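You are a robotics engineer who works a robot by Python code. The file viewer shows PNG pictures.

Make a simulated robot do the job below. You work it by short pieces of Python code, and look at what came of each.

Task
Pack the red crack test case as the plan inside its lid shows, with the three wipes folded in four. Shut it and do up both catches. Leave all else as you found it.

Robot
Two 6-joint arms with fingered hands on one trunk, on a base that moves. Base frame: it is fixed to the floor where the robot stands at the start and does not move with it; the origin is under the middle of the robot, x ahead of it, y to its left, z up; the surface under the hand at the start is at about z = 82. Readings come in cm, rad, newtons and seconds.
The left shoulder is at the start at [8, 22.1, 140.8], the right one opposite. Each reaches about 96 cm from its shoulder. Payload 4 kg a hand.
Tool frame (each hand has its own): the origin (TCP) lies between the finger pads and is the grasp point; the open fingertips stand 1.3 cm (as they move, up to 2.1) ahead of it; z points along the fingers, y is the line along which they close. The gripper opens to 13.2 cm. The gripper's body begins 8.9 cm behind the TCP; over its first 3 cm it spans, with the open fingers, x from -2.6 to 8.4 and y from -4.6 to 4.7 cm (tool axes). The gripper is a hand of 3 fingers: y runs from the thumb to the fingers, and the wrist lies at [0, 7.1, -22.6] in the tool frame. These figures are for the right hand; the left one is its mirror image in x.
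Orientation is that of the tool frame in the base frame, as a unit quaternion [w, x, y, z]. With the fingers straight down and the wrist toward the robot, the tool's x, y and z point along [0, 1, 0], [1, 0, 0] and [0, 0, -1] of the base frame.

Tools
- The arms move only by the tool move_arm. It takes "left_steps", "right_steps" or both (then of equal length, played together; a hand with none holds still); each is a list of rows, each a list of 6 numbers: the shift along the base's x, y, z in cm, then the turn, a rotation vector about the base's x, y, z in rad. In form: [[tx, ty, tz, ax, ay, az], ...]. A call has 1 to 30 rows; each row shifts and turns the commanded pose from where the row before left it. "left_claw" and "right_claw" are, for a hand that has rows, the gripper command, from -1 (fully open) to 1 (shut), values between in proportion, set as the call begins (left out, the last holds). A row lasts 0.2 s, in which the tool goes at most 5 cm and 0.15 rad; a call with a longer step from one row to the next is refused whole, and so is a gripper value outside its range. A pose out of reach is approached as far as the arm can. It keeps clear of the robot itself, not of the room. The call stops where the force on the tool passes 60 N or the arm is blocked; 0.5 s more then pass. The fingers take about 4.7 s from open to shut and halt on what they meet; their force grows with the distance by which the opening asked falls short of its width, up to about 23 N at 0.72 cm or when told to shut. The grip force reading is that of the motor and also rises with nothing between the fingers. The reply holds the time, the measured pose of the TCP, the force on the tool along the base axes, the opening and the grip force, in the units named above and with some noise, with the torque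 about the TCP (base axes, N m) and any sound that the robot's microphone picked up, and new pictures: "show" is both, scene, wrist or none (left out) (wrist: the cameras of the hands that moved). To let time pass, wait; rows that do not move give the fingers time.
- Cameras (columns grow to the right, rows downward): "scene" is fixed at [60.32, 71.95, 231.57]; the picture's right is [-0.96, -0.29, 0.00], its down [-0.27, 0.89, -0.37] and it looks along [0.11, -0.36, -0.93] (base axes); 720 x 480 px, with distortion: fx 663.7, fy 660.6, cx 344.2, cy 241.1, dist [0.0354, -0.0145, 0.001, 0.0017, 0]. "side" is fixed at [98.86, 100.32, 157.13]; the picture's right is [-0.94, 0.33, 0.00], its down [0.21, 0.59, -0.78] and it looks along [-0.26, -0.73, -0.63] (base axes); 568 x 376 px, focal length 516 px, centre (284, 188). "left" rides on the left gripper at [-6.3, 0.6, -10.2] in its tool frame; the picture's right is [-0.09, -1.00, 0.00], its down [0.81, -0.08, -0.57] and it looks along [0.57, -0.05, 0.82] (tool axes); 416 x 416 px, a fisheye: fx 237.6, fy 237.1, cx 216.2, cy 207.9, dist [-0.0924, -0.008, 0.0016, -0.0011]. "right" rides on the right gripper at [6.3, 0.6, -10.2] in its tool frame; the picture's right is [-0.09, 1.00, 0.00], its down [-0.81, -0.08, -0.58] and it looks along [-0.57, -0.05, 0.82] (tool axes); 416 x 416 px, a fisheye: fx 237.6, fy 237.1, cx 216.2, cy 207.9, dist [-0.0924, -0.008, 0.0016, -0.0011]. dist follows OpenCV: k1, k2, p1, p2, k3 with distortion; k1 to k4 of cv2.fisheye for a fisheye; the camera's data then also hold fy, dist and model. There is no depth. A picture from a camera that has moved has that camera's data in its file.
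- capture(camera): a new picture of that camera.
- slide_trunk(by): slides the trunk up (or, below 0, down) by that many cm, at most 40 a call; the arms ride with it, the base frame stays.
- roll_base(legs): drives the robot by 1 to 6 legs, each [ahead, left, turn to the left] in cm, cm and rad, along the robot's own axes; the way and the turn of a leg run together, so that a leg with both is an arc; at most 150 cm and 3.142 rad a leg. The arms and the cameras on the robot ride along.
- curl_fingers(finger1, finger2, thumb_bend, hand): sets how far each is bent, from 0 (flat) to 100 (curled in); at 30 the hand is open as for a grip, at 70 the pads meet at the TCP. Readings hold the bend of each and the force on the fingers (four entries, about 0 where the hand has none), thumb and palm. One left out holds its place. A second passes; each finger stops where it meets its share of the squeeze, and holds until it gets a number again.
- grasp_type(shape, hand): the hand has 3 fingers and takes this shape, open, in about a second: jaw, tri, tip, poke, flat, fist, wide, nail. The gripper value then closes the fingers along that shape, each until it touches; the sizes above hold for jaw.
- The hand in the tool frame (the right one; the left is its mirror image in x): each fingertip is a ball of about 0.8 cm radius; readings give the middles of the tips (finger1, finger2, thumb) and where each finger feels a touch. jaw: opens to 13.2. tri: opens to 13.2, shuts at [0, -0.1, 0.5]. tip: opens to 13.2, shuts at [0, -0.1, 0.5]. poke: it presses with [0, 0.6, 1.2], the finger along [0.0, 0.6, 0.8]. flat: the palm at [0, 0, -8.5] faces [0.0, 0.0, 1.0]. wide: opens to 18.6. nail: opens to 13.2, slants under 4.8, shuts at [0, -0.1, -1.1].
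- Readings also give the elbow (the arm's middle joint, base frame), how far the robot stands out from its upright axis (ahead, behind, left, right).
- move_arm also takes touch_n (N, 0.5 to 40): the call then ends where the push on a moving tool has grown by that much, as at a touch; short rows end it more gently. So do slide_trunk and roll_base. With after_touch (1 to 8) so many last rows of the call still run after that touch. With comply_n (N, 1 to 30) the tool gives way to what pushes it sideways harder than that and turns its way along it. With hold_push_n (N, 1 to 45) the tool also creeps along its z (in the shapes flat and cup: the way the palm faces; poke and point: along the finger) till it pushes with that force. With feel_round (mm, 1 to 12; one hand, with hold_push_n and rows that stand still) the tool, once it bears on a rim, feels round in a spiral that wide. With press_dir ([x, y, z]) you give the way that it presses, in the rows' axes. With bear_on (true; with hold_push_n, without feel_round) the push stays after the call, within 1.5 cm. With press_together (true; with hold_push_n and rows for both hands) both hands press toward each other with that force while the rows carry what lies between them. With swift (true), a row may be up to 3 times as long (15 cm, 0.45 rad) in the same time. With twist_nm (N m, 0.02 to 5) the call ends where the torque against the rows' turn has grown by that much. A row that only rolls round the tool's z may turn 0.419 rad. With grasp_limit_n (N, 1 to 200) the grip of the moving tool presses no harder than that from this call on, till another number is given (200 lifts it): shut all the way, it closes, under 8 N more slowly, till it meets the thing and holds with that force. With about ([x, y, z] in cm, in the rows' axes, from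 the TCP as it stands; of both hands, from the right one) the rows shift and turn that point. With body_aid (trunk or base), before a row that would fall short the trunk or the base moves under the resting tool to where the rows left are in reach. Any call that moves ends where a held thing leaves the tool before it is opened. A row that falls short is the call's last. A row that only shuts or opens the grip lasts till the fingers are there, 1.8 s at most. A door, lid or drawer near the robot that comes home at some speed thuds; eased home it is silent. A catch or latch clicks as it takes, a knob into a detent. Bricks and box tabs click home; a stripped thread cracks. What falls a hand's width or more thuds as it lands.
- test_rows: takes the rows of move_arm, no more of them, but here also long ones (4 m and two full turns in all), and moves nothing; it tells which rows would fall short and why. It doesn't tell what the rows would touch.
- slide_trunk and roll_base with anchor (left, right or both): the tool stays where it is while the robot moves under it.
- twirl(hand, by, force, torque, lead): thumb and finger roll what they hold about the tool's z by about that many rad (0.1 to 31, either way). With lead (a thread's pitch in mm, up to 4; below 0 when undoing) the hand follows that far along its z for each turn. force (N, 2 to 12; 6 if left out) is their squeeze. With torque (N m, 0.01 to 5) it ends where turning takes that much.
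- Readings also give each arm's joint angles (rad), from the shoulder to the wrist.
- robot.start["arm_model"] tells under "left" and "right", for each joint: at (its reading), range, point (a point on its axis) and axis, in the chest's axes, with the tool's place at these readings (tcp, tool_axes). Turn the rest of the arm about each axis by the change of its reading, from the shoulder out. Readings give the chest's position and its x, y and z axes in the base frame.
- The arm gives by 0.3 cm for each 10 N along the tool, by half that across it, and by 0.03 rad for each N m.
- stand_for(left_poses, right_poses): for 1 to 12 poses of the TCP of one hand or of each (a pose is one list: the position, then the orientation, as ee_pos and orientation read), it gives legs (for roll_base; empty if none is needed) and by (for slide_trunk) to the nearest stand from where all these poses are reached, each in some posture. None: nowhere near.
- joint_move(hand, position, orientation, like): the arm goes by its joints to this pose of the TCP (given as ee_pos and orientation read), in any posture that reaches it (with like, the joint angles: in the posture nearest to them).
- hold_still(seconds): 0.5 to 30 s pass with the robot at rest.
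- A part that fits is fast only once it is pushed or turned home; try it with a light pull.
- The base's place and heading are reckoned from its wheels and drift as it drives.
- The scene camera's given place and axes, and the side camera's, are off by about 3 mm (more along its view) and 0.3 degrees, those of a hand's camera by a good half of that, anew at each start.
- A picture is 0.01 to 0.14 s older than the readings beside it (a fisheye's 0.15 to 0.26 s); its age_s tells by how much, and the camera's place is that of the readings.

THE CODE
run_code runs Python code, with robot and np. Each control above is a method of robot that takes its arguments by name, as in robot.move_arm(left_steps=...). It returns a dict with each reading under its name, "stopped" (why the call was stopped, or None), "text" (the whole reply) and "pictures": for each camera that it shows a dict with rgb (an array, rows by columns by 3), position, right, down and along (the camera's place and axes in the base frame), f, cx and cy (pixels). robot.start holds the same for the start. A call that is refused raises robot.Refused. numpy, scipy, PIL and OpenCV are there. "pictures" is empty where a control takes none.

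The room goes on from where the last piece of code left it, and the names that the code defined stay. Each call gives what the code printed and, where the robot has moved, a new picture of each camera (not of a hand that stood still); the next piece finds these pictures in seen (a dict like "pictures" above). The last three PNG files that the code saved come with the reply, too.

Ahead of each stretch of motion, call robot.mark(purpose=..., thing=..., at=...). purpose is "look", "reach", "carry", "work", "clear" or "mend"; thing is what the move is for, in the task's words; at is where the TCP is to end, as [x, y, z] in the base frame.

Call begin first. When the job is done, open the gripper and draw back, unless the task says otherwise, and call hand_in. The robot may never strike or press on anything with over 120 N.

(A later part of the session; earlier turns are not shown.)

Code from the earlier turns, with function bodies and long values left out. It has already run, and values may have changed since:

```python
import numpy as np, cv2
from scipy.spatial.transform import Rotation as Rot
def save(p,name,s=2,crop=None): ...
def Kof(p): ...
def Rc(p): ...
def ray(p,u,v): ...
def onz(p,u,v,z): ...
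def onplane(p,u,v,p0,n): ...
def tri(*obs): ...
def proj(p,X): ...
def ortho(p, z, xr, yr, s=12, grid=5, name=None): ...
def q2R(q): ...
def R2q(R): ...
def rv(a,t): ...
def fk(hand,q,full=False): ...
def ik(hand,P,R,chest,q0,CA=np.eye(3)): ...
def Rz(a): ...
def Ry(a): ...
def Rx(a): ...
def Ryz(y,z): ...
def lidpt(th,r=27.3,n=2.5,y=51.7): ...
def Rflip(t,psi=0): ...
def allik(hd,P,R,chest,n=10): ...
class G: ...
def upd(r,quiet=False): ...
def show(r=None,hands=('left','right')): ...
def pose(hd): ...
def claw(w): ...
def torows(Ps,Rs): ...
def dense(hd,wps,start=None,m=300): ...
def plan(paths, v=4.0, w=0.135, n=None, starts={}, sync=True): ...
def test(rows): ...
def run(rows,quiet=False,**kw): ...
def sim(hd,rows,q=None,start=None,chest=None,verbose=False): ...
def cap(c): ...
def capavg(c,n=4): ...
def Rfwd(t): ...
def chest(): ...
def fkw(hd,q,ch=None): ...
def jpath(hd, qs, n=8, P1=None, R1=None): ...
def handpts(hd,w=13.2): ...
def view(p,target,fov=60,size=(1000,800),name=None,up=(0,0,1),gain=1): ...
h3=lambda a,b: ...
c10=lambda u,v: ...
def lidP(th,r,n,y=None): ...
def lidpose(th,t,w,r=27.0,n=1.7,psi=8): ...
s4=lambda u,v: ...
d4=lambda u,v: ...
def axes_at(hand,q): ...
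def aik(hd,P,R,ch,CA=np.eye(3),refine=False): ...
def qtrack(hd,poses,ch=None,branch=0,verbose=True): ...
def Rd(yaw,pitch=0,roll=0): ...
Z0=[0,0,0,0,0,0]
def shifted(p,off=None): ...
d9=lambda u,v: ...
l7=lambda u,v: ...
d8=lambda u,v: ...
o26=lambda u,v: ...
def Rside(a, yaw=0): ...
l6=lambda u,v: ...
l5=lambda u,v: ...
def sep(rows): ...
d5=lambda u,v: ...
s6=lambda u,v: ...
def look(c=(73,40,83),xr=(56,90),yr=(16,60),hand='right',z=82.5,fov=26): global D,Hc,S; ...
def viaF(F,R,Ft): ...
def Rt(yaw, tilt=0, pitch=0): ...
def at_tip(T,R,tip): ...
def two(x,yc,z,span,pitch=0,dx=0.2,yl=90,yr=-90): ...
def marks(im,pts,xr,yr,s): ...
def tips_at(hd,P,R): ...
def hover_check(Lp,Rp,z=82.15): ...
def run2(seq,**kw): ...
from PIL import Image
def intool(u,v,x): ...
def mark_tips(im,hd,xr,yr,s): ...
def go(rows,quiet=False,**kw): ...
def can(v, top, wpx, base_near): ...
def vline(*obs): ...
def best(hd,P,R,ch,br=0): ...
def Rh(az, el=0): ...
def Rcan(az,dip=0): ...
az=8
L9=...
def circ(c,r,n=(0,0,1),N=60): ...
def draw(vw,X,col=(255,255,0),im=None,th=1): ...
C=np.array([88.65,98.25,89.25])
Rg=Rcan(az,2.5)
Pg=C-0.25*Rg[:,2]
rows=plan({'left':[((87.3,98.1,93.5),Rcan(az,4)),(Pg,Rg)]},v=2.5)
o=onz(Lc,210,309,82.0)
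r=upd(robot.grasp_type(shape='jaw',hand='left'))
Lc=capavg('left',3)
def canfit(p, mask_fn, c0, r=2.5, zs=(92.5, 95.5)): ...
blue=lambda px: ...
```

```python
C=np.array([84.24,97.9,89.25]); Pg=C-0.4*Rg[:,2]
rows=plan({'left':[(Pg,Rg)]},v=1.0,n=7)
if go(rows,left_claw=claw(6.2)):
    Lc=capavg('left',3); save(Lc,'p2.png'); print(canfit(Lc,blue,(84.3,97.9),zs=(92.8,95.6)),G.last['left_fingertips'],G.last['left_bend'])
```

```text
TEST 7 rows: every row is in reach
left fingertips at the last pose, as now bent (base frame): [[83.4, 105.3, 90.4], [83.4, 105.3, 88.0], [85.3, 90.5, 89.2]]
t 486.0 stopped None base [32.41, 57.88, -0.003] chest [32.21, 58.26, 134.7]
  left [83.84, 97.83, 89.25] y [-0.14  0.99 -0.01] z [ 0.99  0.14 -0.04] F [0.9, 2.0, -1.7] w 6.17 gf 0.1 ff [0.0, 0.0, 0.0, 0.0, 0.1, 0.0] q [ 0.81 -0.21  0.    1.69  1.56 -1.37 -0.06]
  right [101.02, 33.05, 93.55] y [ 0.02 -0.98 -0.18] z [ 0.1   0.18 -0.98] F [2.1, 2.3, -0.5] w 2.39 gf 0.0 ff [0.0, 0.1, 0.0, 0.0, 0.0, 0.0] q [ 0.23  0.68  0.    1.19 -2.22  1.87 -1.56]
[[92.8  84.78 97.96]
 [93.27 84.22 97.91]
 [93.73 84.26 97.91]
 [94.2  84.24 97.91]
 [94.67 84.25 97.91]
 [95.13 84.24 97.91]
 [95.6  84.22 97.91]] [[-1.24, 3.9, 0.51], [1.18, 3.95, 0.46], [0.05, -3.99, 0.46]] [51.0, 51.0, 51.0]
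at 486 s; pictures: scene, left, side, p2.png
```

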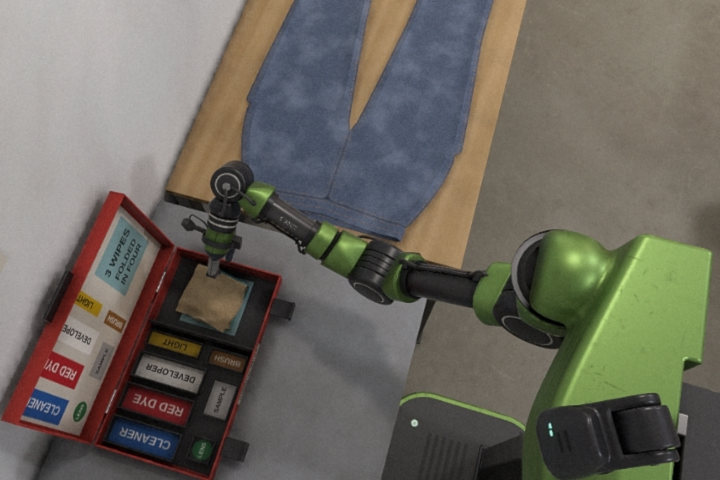

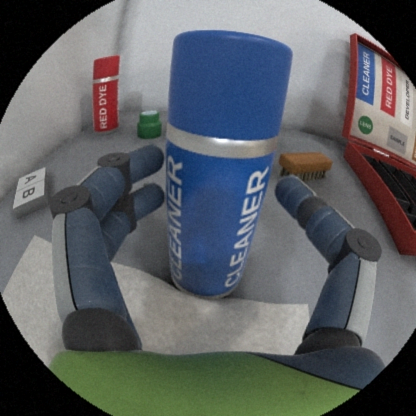

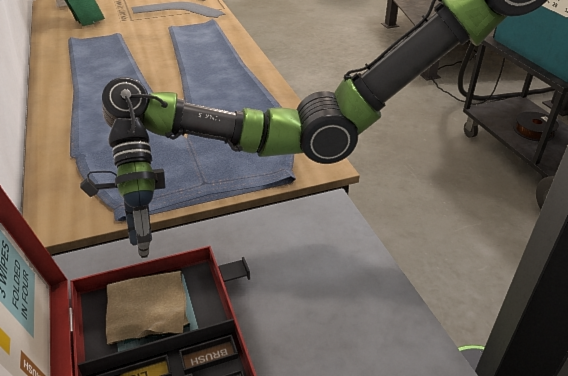

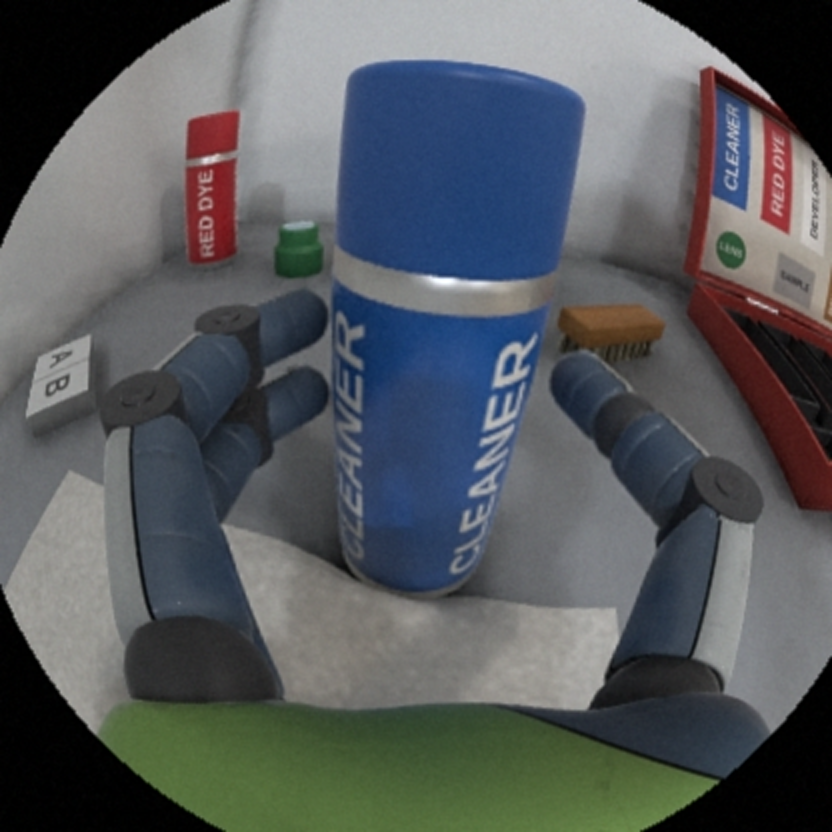

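```python
P,R=pose('left')
z=view(Lc,P+R[:,2]*0.4,fov=70,size=(1000,1000),gain=1.3)
for t in G.last['left_fingertips']:
    X=P+R@np.array(t); d=X-z['position']; draw(z,circ(X,0.8,d/np.linalg.norm(d)),(255,0,0))
for h in (82.0,96.5): draw(z,circ((84.24,97.91,h),2.5))
Image.fromarray(z['rgb']).save('v.png')
print(R.T@(np.array([84.24,97.91,89.25])-P))
```

```text
[-0.02  0.02  0.41]
at 486 s; pictures: v.png
```

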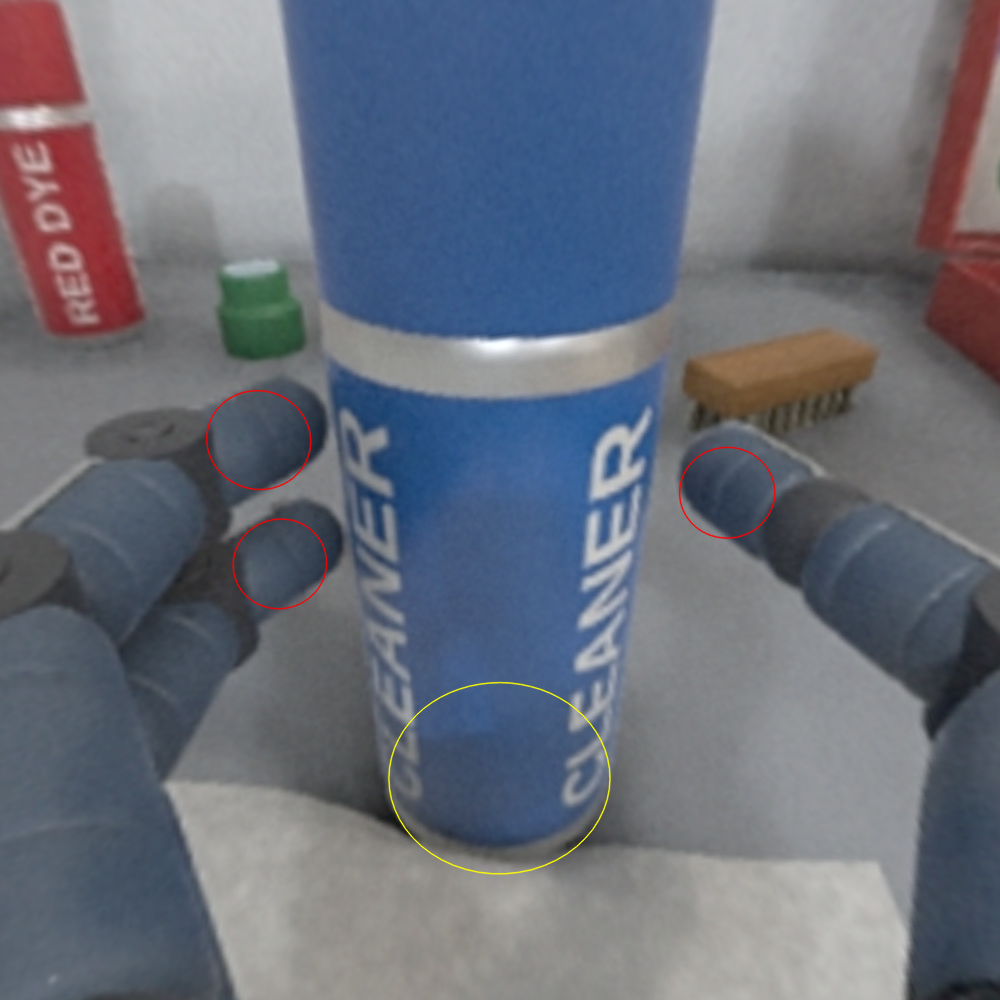

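```python
d=-0.5*R[:,2]+0.22*R[:,1]
r=upd(robot.move_arm(left_steps=[[*map(float,d),0,0,0]]),True)
r=upd(robot.move_arm(left_steps=[Z0],left_claw=1,grasp_limit_n=9))
print(r['left_fingertips'],r['left_bend'])
Lc=capavg('left',3); save(Lc,'p2.png'); P,R=pose('left'); c=canfit(Lc,blue,(84.3,97.9),zs=(93.4,95.6)); print(c, R.T@(np.r_[c[:,1:].mean(0),89.25]-P))
```

```text
t 488.2 stopped None base [32.41, 57.88, -0.003] chest [32.21, 58.26, 134.7]
  left [83.37, 97.97, 89.28] y [-0.14  0.99 -0.01] z [ 0.99  0.14 -0.04] F [0.7, 1.7, -2.2] w 4.54 gf 9.7 ff [4.0, 4.2, 0.0, 0.0, 8.0, 0.0] q [ 0.83 -0.22  0.    1.7   1.56 -1.38 -0.06]
  right [101.02, 33.05, 93.55] y [ 0.02 -0.98 -0.18] z [ 0.1   0.18 -0.98] F [2.5, 2.0, -0.4] w 2.39 gf 0.0 ff [0.1, 0.0, 0.1, 0.0, 0.0, 0.0] q [ 0.23  0.68  0.    1.19 -2.22  1.87 -1.56]
  > left_touch: [[-1.23, 2.46, 0.63], [1.28, 2.46, 0.66], [-0.06, -2.53, 0.37]]
[[-1.24, 3.08, 0.51], [1.14, 3.07, 0.48], [0.07, -3.1, 0.37]] [56.0, 56.0, 56.0]
[[93.4  84.32 97.91]
 [93.77 84.3  97.91]
 [94.13 84.31 97.91]
 [94.5  84.29 97.91]
 [94.87 84.31 97.91]
 [95.23 84.28 97.91]
 [95.6  84.28 97.9 ]] [-0.01 -0.19  0.91]
at 488 s; pictures: scene, left, side, p2.png
```

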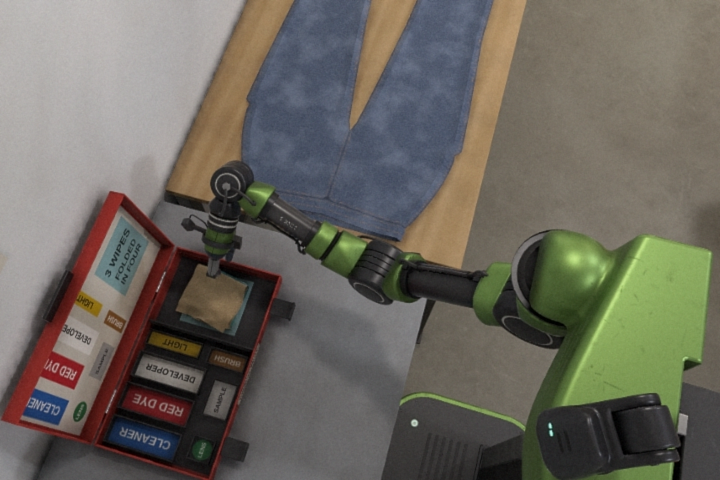

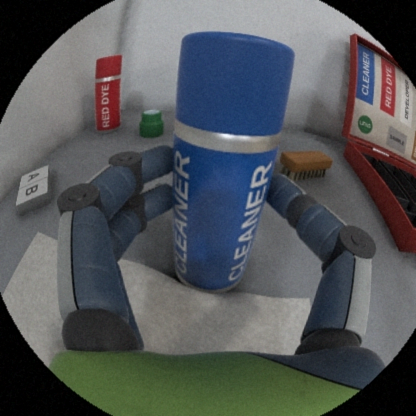

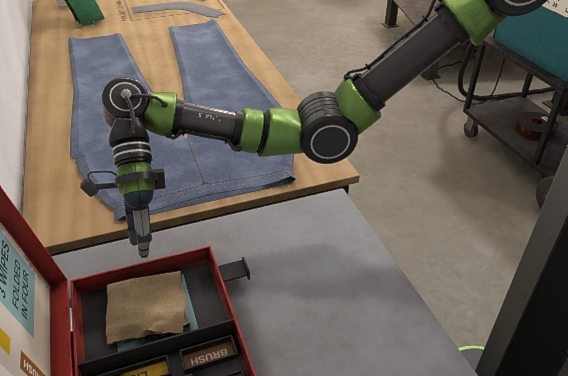

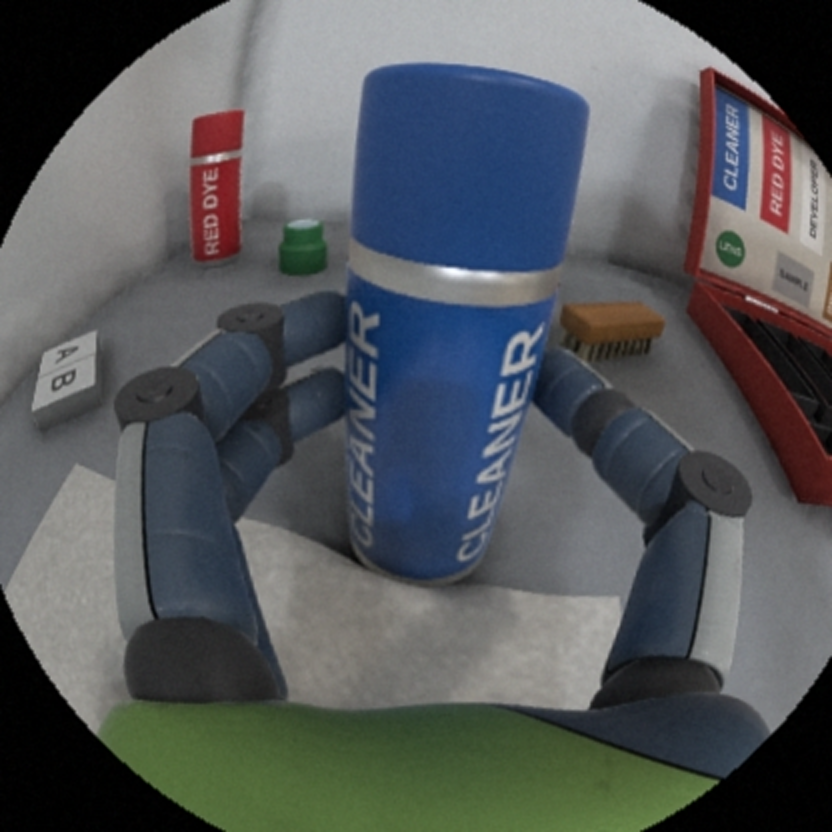

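```python
P,R=pose('left'); aT=R.T@np.array([0,0,1.]); cT=np.array([-0.01,-0.19,0.91]); F0=np.array(r['left_contact_force'])
def Rlay(aT,yaw=0.4):
    # tool-down pose that lays the held axis along the case's x axis
    R=Rt(90+yaw,0,0); a=R@aT; t=np.array([np.cos(np.radians(yaw)),np.sin(np.radians(yaw)),0]); k=np.cross(a,t)
    return Rot.from_rotvec(k/np.linalg.norm(k)*np.arcsin(np.linalg.norm(k))).as_matrix()@R
Rl=Rlay(aT); print(Rl.round(3))
robot.mark(purpose='carry',thing='cleaner',at=[106,72.3,87])
r=upd(robot.move_arm(left_steps=[[0.1,0,0.6,0,0,0],[0.2,0,1.2,0,0,0]]),True); print(np.array(r['left_contact_force'])-F0,r['left_gripper_width'],r.get('left_touch'),r['stopped'])
assert not r['stopped'] and r['left_gripper_width']>4.3
rows=plan({'left':[((86,96.5,97),Rcan(7,8)),((95,86,101),Rcan(4,48)),((104.5,72.6,97),Rl)],'right':[((99,35,98),Rt(-90,6,-7)),((93,39,102),Rt(-90,3,-10)),((87,44,104),Rt(-90,0,-12))]},v=3.5,w=0.11)
print(sep(rows).min())
if go(rows):
    Lc=capavg('left',4); save(Lc,'p2.png'); S=capavg('scene',4); D=capavg('side',2); print(G.last['text'].split('left_touch')[-1][:90])
```

```text
[[-1.   -0.01 -0.04]
 [-0.01  1.   -0.  ]
 [ 0.04  0.   -1.  ]]
[-0.5  0.7 -1.6] 4.54 [[-1.17, 2.46, 0.58], [1.25, 2.53, 0.58], [0.0, -2.43, 0.42]] None
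34.252153216987686
TEST 18 rows: right hand would fall short: row 9, 11, 14 (row 9: joint 5 at its end (1 is at the shoulder); short by 1.1 cm and 0.017 rad; the last pose is in reach with the trunk moved by 5.0 cm; with body_aid the robot looks for a place from which the rows are in reach)
left fingertips at the last pose, as now bent (base frame): [[105.6, 75.8, 96.5], [103.2, 75.7, 96.6], [104.5, 69.6, 96.6]]
right fingertips at the last pose, as now bent (base frame): [[88.3, 41.9, 103.7], [85.9, 41.9, 103.2], [87.1, 46.0, 103.6]]
NOT RUN
at 489 s; pictures: scene, left, side
```

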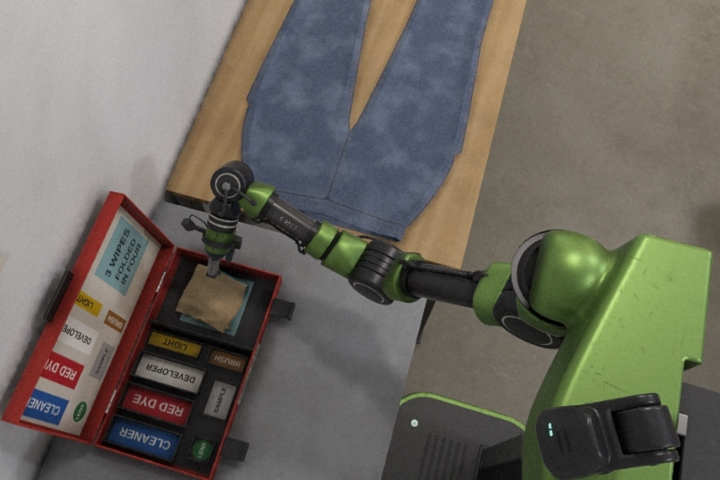

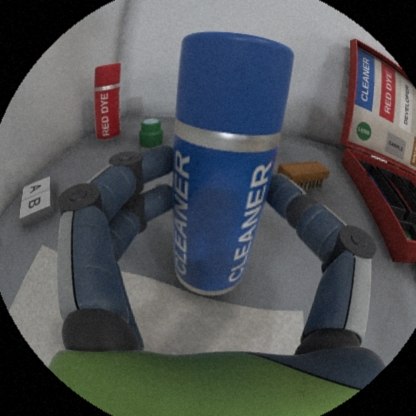

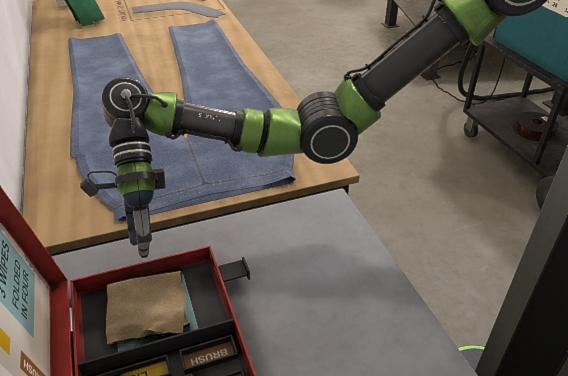

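```python
rows=plan({'left':[((86,96.5,97),Rcan(7,8)),((95,86,101),Rcan(4,48)),((104.5,72.6,97),Rl)],'right':[((99,35.5,96),Rt(-90,6,-10)),((94,40,99),Rt(-90,3,-16)),((88,45,101),Rt(-90,0,-20))]},v=3.5,w=0.11)
if go(rows):
    Lc=capavg('left',4); save(Lc,'p2.png'); S=capavg('scene',4); D=capavg('side',2); print(G.last.get('left_touch'))
```

```text
TEST 18 rows: every row is in reach
left fingertips at the last pose, as now bent (base frame): [[105.6, 75.8, 96.5], [103.2, 75.7, 96.6], [104.5, 69.6, 96.6]]
right fingertips at the last pose, as now bent (base frame): [[89.3, 42.9, 100.9], [87.0, 42.9, 100.1], [88.1, 47.0, 100.6]]
t 494.1 stopped None base [32.41, 57.88, -0.003] chest [32.36, 58.28, 134.7]
  left [104.46, 72.58, 96.98] y [-0.01  1.    0.  ] z [-0.04  0.   -1.  ] F [0.5, -1.0, -6.0] w 4.54 gf 9.4 ff [3.8, 4.4, 0.0, 0.1, 8.0, 0.0] q [-0.01  0.87  0.    1.    0.72 -1.81  1.8 ]
  right [88.03, 44.93, 100.96] y [ 0. -1.  0.] z [ 0.34  0.   -0.94] F [2.0, 2.1, -0.6] w 2.39 gf 0.0 ff [0.1, 0.0, 0.1, 0.0, 0.0, 0.1] q [-0.04  0.28  0.    2.11 -2.41  1.91 -1.23]
  > left_touch: [[-1.09, 2.46, 0.58], [1.2, 2.49, 0.55], [0.04, -2.47, 0.37]]
[[-1.09, 2.46, 0.58], [1.2, 2.49, 0.55], [0.04, -2.47, 0.37]]
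at 494 s; pictures: scene, right, left, side, p2.png
```

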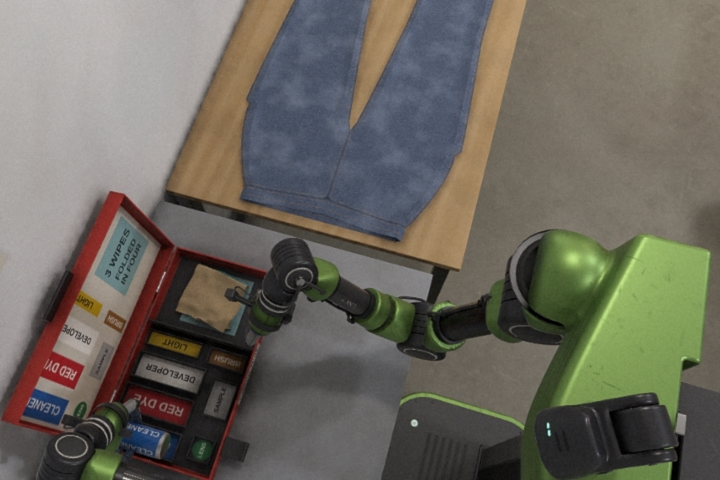

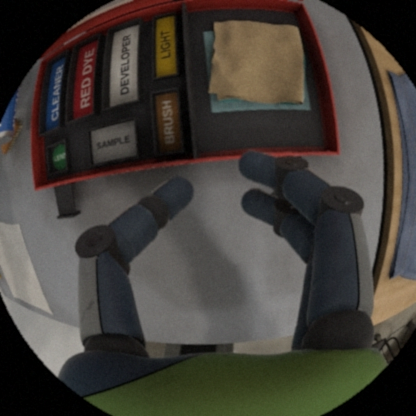

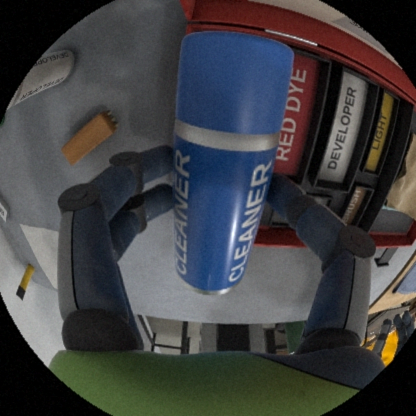

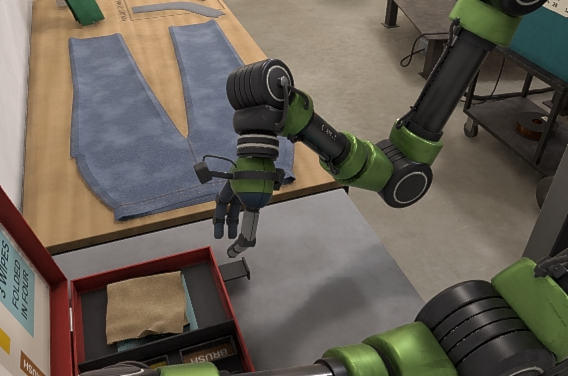

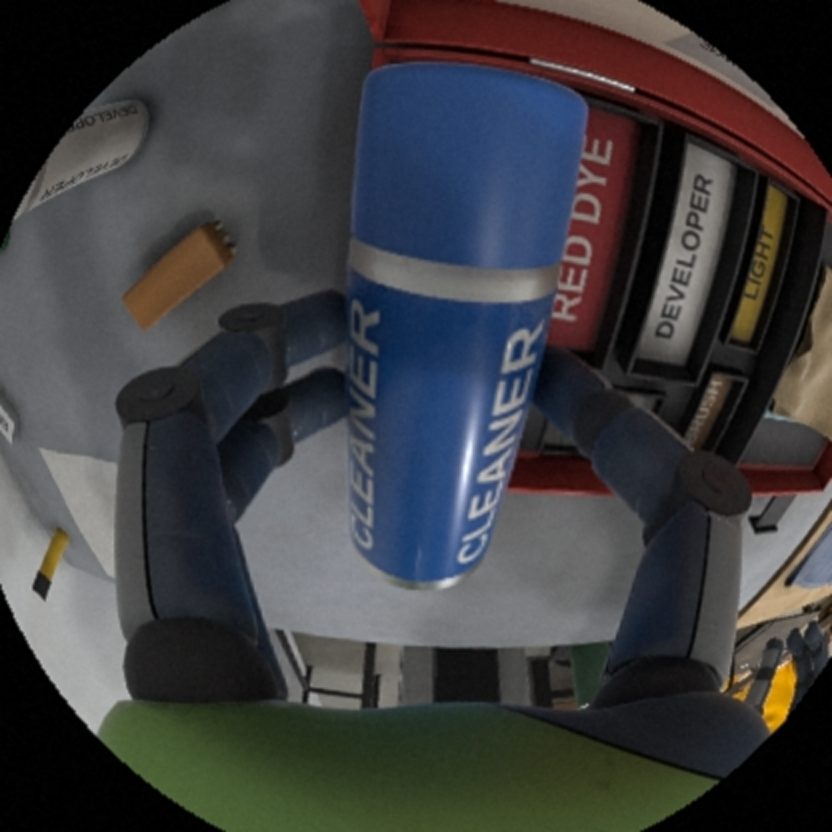

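```python
Rc_=capavg('right',4); L10=Lc; R10=Rc_
def gam(im,g): return (255*(im/255.)**(1/g)).astype(np.uint8)
ims=[ortho(p,84.7,(88,118),(46,79),s=25,grid=1) for p in (Lc,Rc_)]
Image.fromarray(gam(np.hstack(ims),1.7)).save('o.png')
P,R=pose('left'); Cc=P+R@cT; a=R@aT; print(Cc,a)
z=view(Lc,Cc+a*2,fov=80,size=(1100,1100),gain=1.3,up=(1,0,0))
for s_ in (-7.25,7.25): draw(z,circ(Cc+a*s_,2.5,a))
Image.fromarray(z['rgb']).save('v.png')
ortho(shifted(S),84.7,(88,118),(46,79),s=25,grid=1,name='o2.png');
```

```text
[104.44  72.39  96.07] [1.   0.   0.01]
at 494 s; pictures: o.png, v.png, o2.png
```

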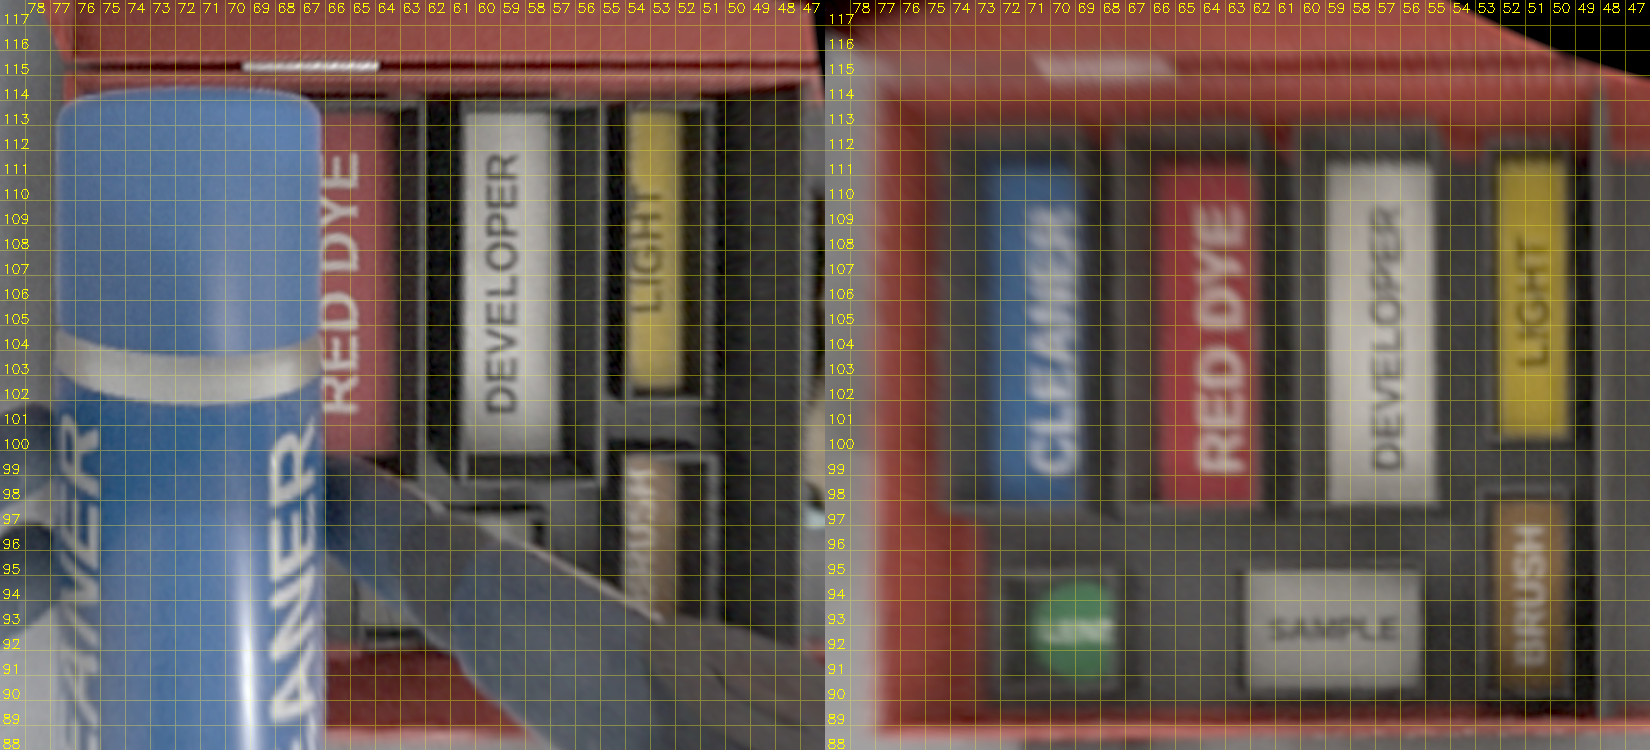

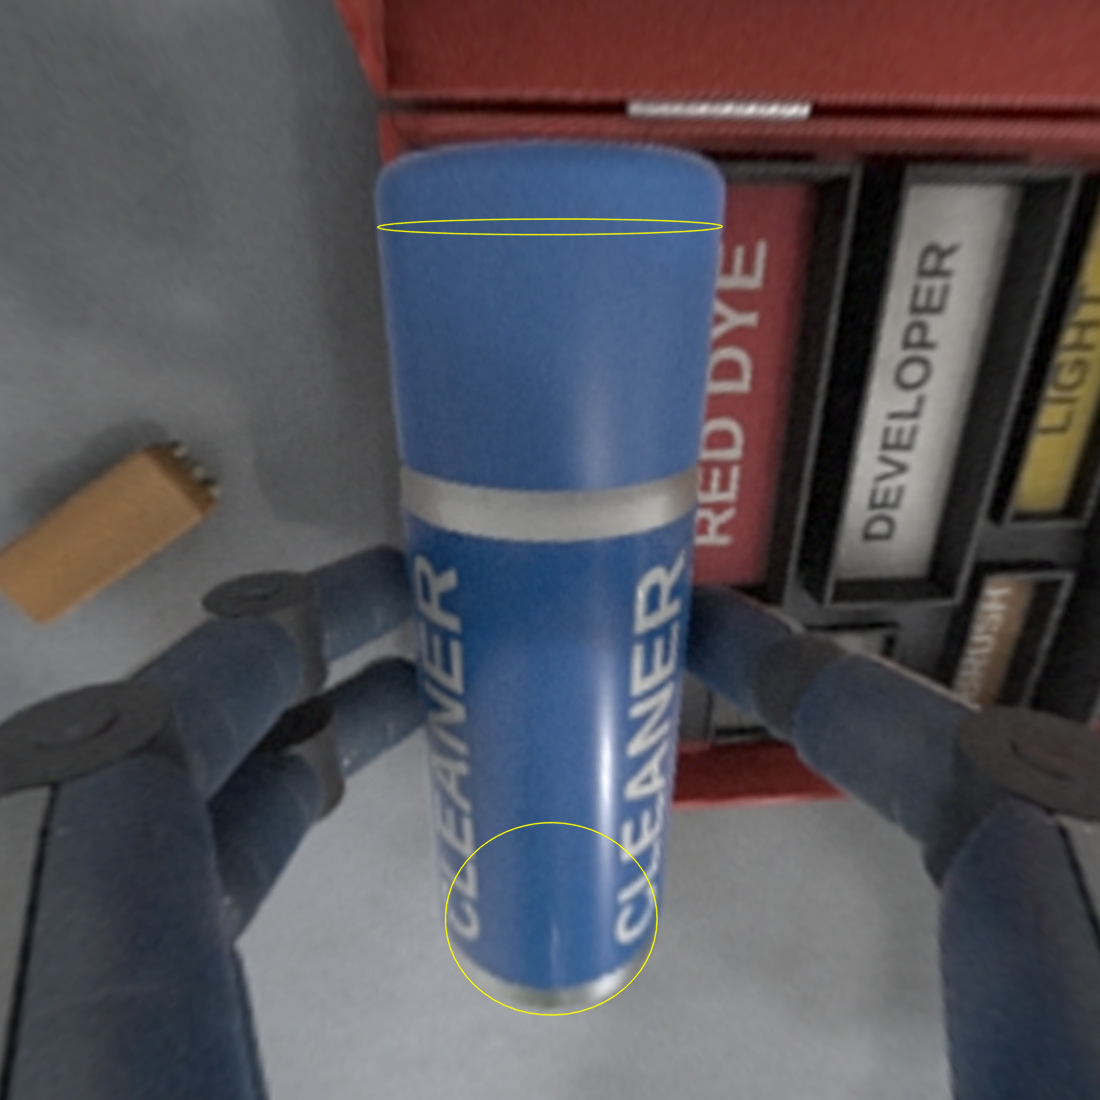

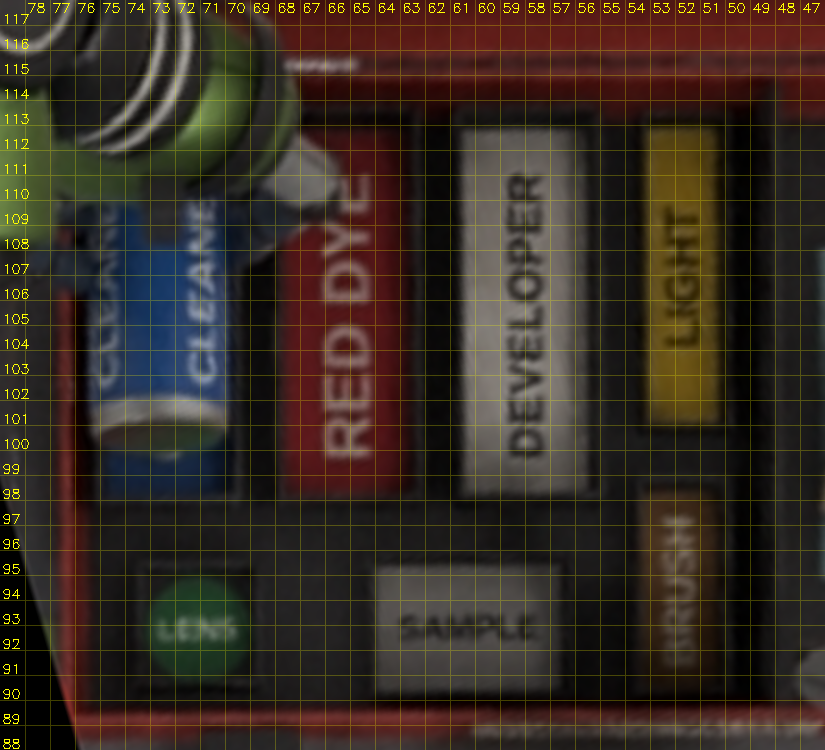

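```python
r=upd(robot.slide_trunk(by=-6),True)
rows=plan({'left':[((105.4,72.75,88.6),Rl)]},v=1.5)
if go(rows):
    Lc=capavg('left',4); S=capavg('scene',4); Rc_=capavg('right',3)
    P,R=pose('left')
    z=view(Lc,P+np.array([3,0,-2.]),fov=85,size=(1100,1100),gain=1.6,up=(1,0,0),name='v.png')
    Image.fromarray(gam(ortho(Lc,84.7,(92,118),(56,82),s=35,grid=1),1.7)).save('o.png')
    view(Rc_,(105,72,86),fov=40,gain=1.5,name='v2.png')
```

```text
TEST 2 rows: every row is in reach
left fingertips at the last pose, as now bent (base frame): [[106.5, 76.0, 88.0], [104.1, 75.9, 88.1], [105.4, 69.8, 88.1]]
t 496.2 stopped None base [32.41, 57.88, -0.003] chest [32.36, 58.28, 128.71]
  left [105.38, 72.8, 88.48] y [-0.01  1.   -0.01] z [-0.04 -0.01 -1.  ] F [0.0, -1.1, -6.0] w 4.51 gf 9.3 ff [4.2, 4.0, 0.0, 0.1, 8.3, 0.0] q [-0.    0.9   0.    0.87  0.72 -1.74  1.74]
  right [88.05, 44.94, 94.96] y [ 0. -1.  0.] z [ 0.34  0.   -0.94] F [1.9, 1.4, -0.2] w 2.39 gf 0.0 ff [0.0, 0.1, 0.0, 0.0, 0.0, 0.1] q [-0.04  0.28  0.    2.11 -2.41  1.91 -1.23]
  > left_touch: [[-1.11, 2.46, 0.58], [1.26, 2.51, 0.63], [0.06, -2.55, 0.34]]
at 496 s; pictures: scene, right, left, side, v.png, o.png, v2.png
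```

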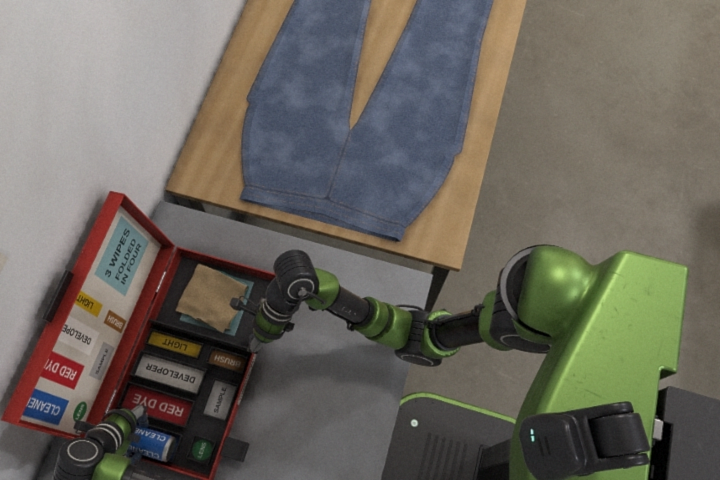

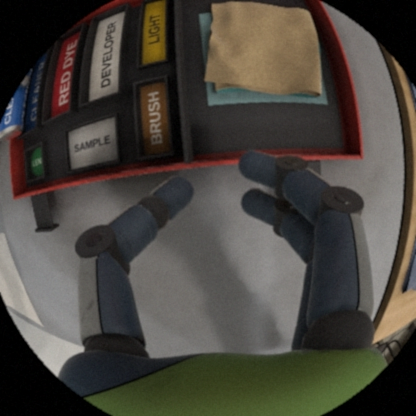

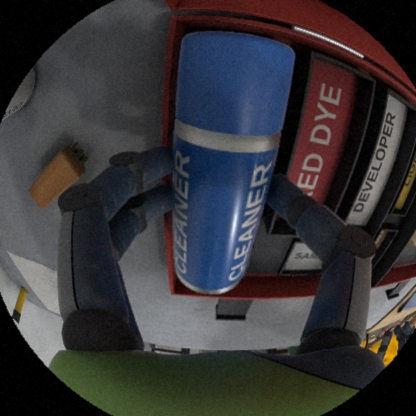

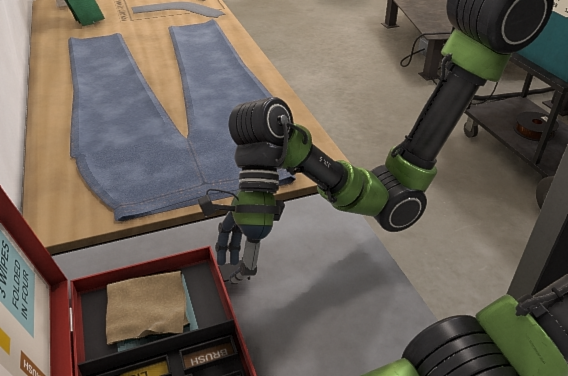

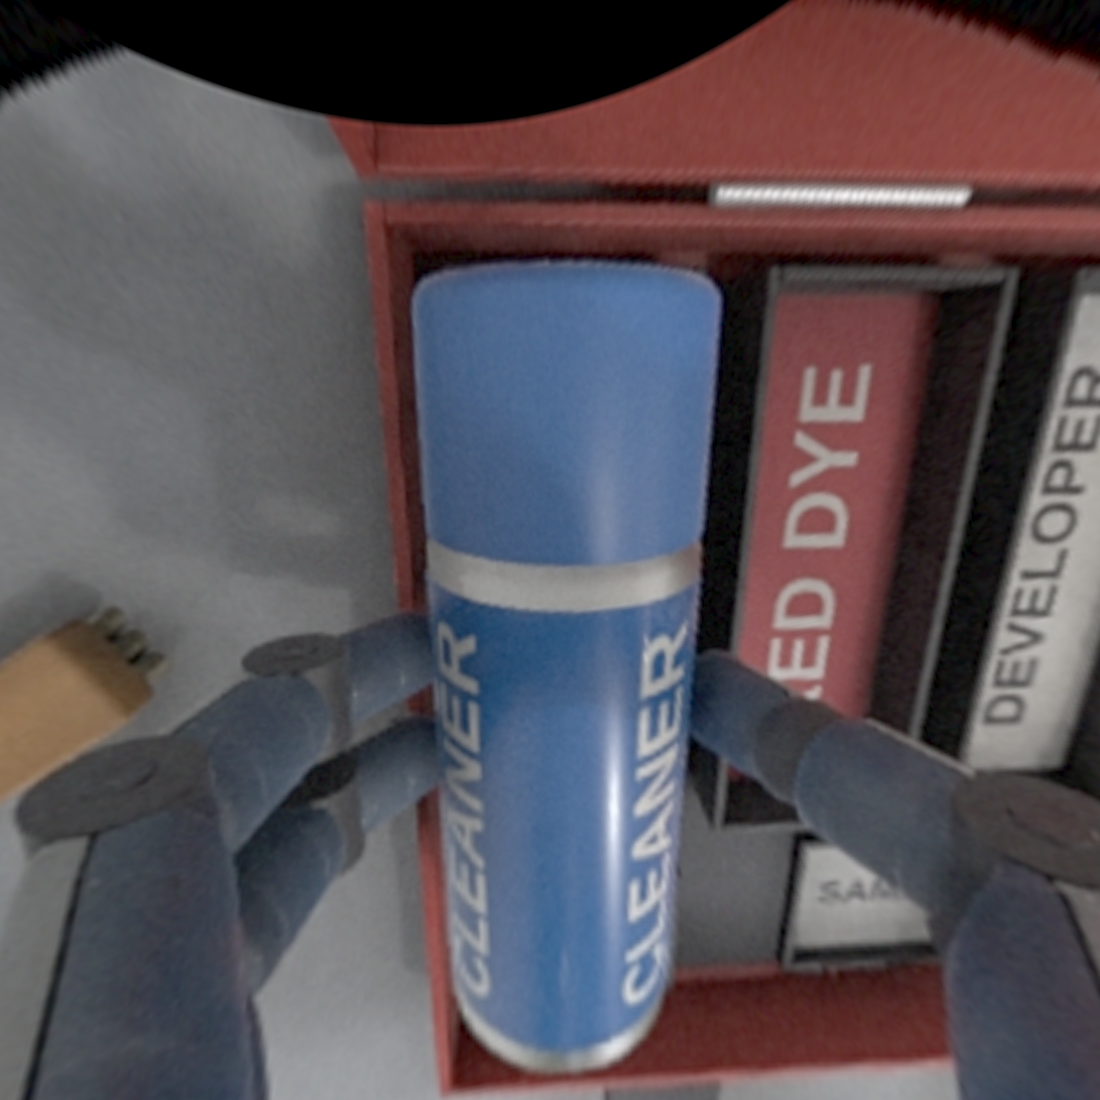

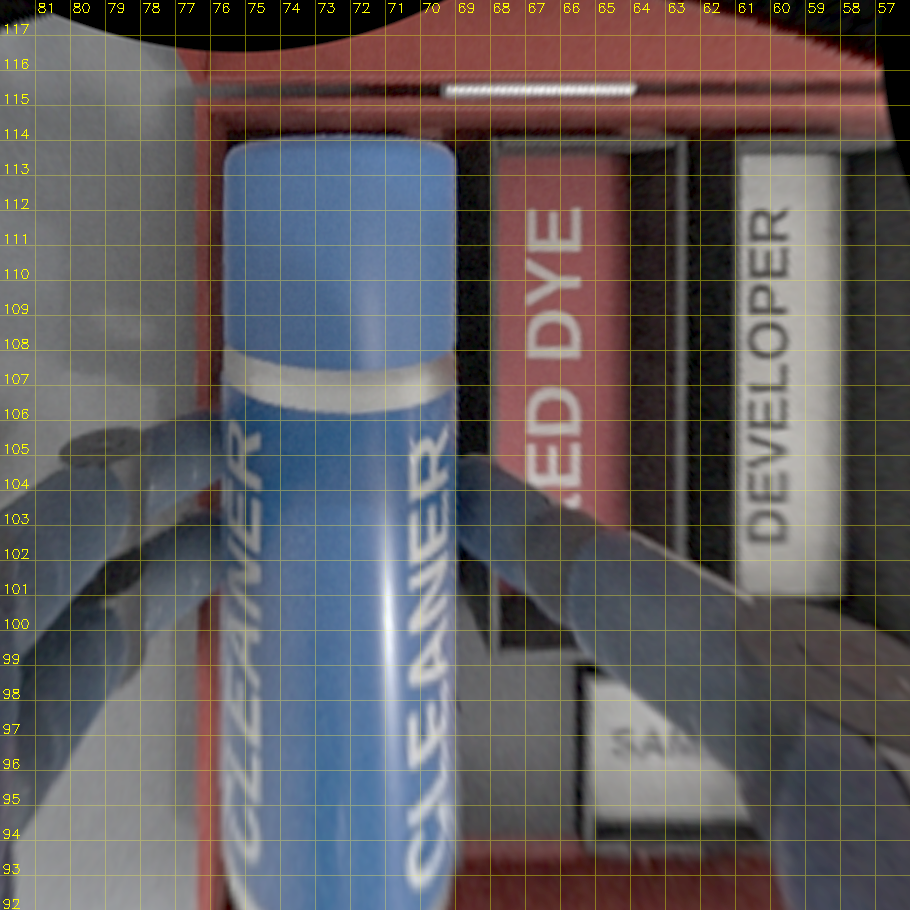

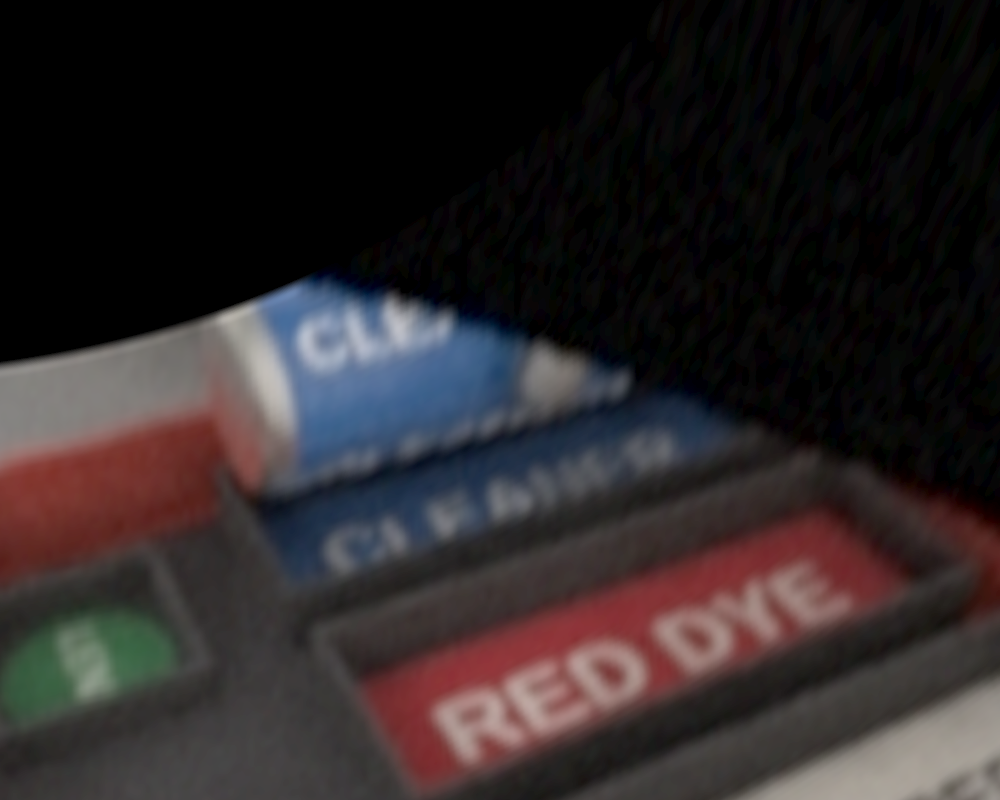

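```python
F0=np.array(G.last['left_contact_force'])
r=upd(robot.move_arm(left_steps=[[0.22,-0.3,-0.3,0,0,0],[0,0,-0.4,0,0,0],[0,0,-0.4,0,0,0],[0,0,-0.3,0,0,0],[0,0,-0.25,0,0,0]],touch_n=3))
print(np.array(r['left_contact_force'])-F0)
Lc=capavg('left',3); Rc_=capavg('right',4); S=capavg('scene',4); P,R=pose('left')
z=view(Lc,P+np.array([3,0,-2.]),fov=85,size=(1100,1100),gain=1.6,up=(1,0,0),name='v.png')
view(Rc_,(103,72,85),fov=36,gain=1.6,name='v2.png'); view(shifted(S),(101,71,85),fov=8,gain=1.6,name='v3.png',up=(1,0,0));
```

```text
t 498.4 stopped None base [32.41, 57.88, -0.003] chest [32.35, 58.27, 128.71]
  left [105.53, 72.55, 86.84] y [-0.01  1.   -0.01] z [-0.04 -0.01 -1.  ] F [0.0, 0.2, -1.0] w 4.51 gf 9.4 ff [4.7, 4.0, 0.0, 0.1, 8.4, 0.0] q [-0.01  0.9   0.    0.82  0.71 -1.7   1.7 ]
  right [88.04, 44.93, 94.95] y [ 0. -1.  0.] z [ 0.34  0.   -0.94] F [2.3, 2.2, -0.6] w 2.39 gf 0.1 ff [0.0, 0.0, 0.0, 0.0, 0.1, 0.1] q [-0.04  0.28  0.    2.11 -2.41  1.91 -1.23]
  > left_touch: [[-1.09, 2.52, 0.62], [1.17, 2.47, 0.58], [0.04, -2.48, 0.39]]
[0.  1.3 5. ]
at 498 s; pictures: scene, left, side, v.png, v2.png, v3.png
```

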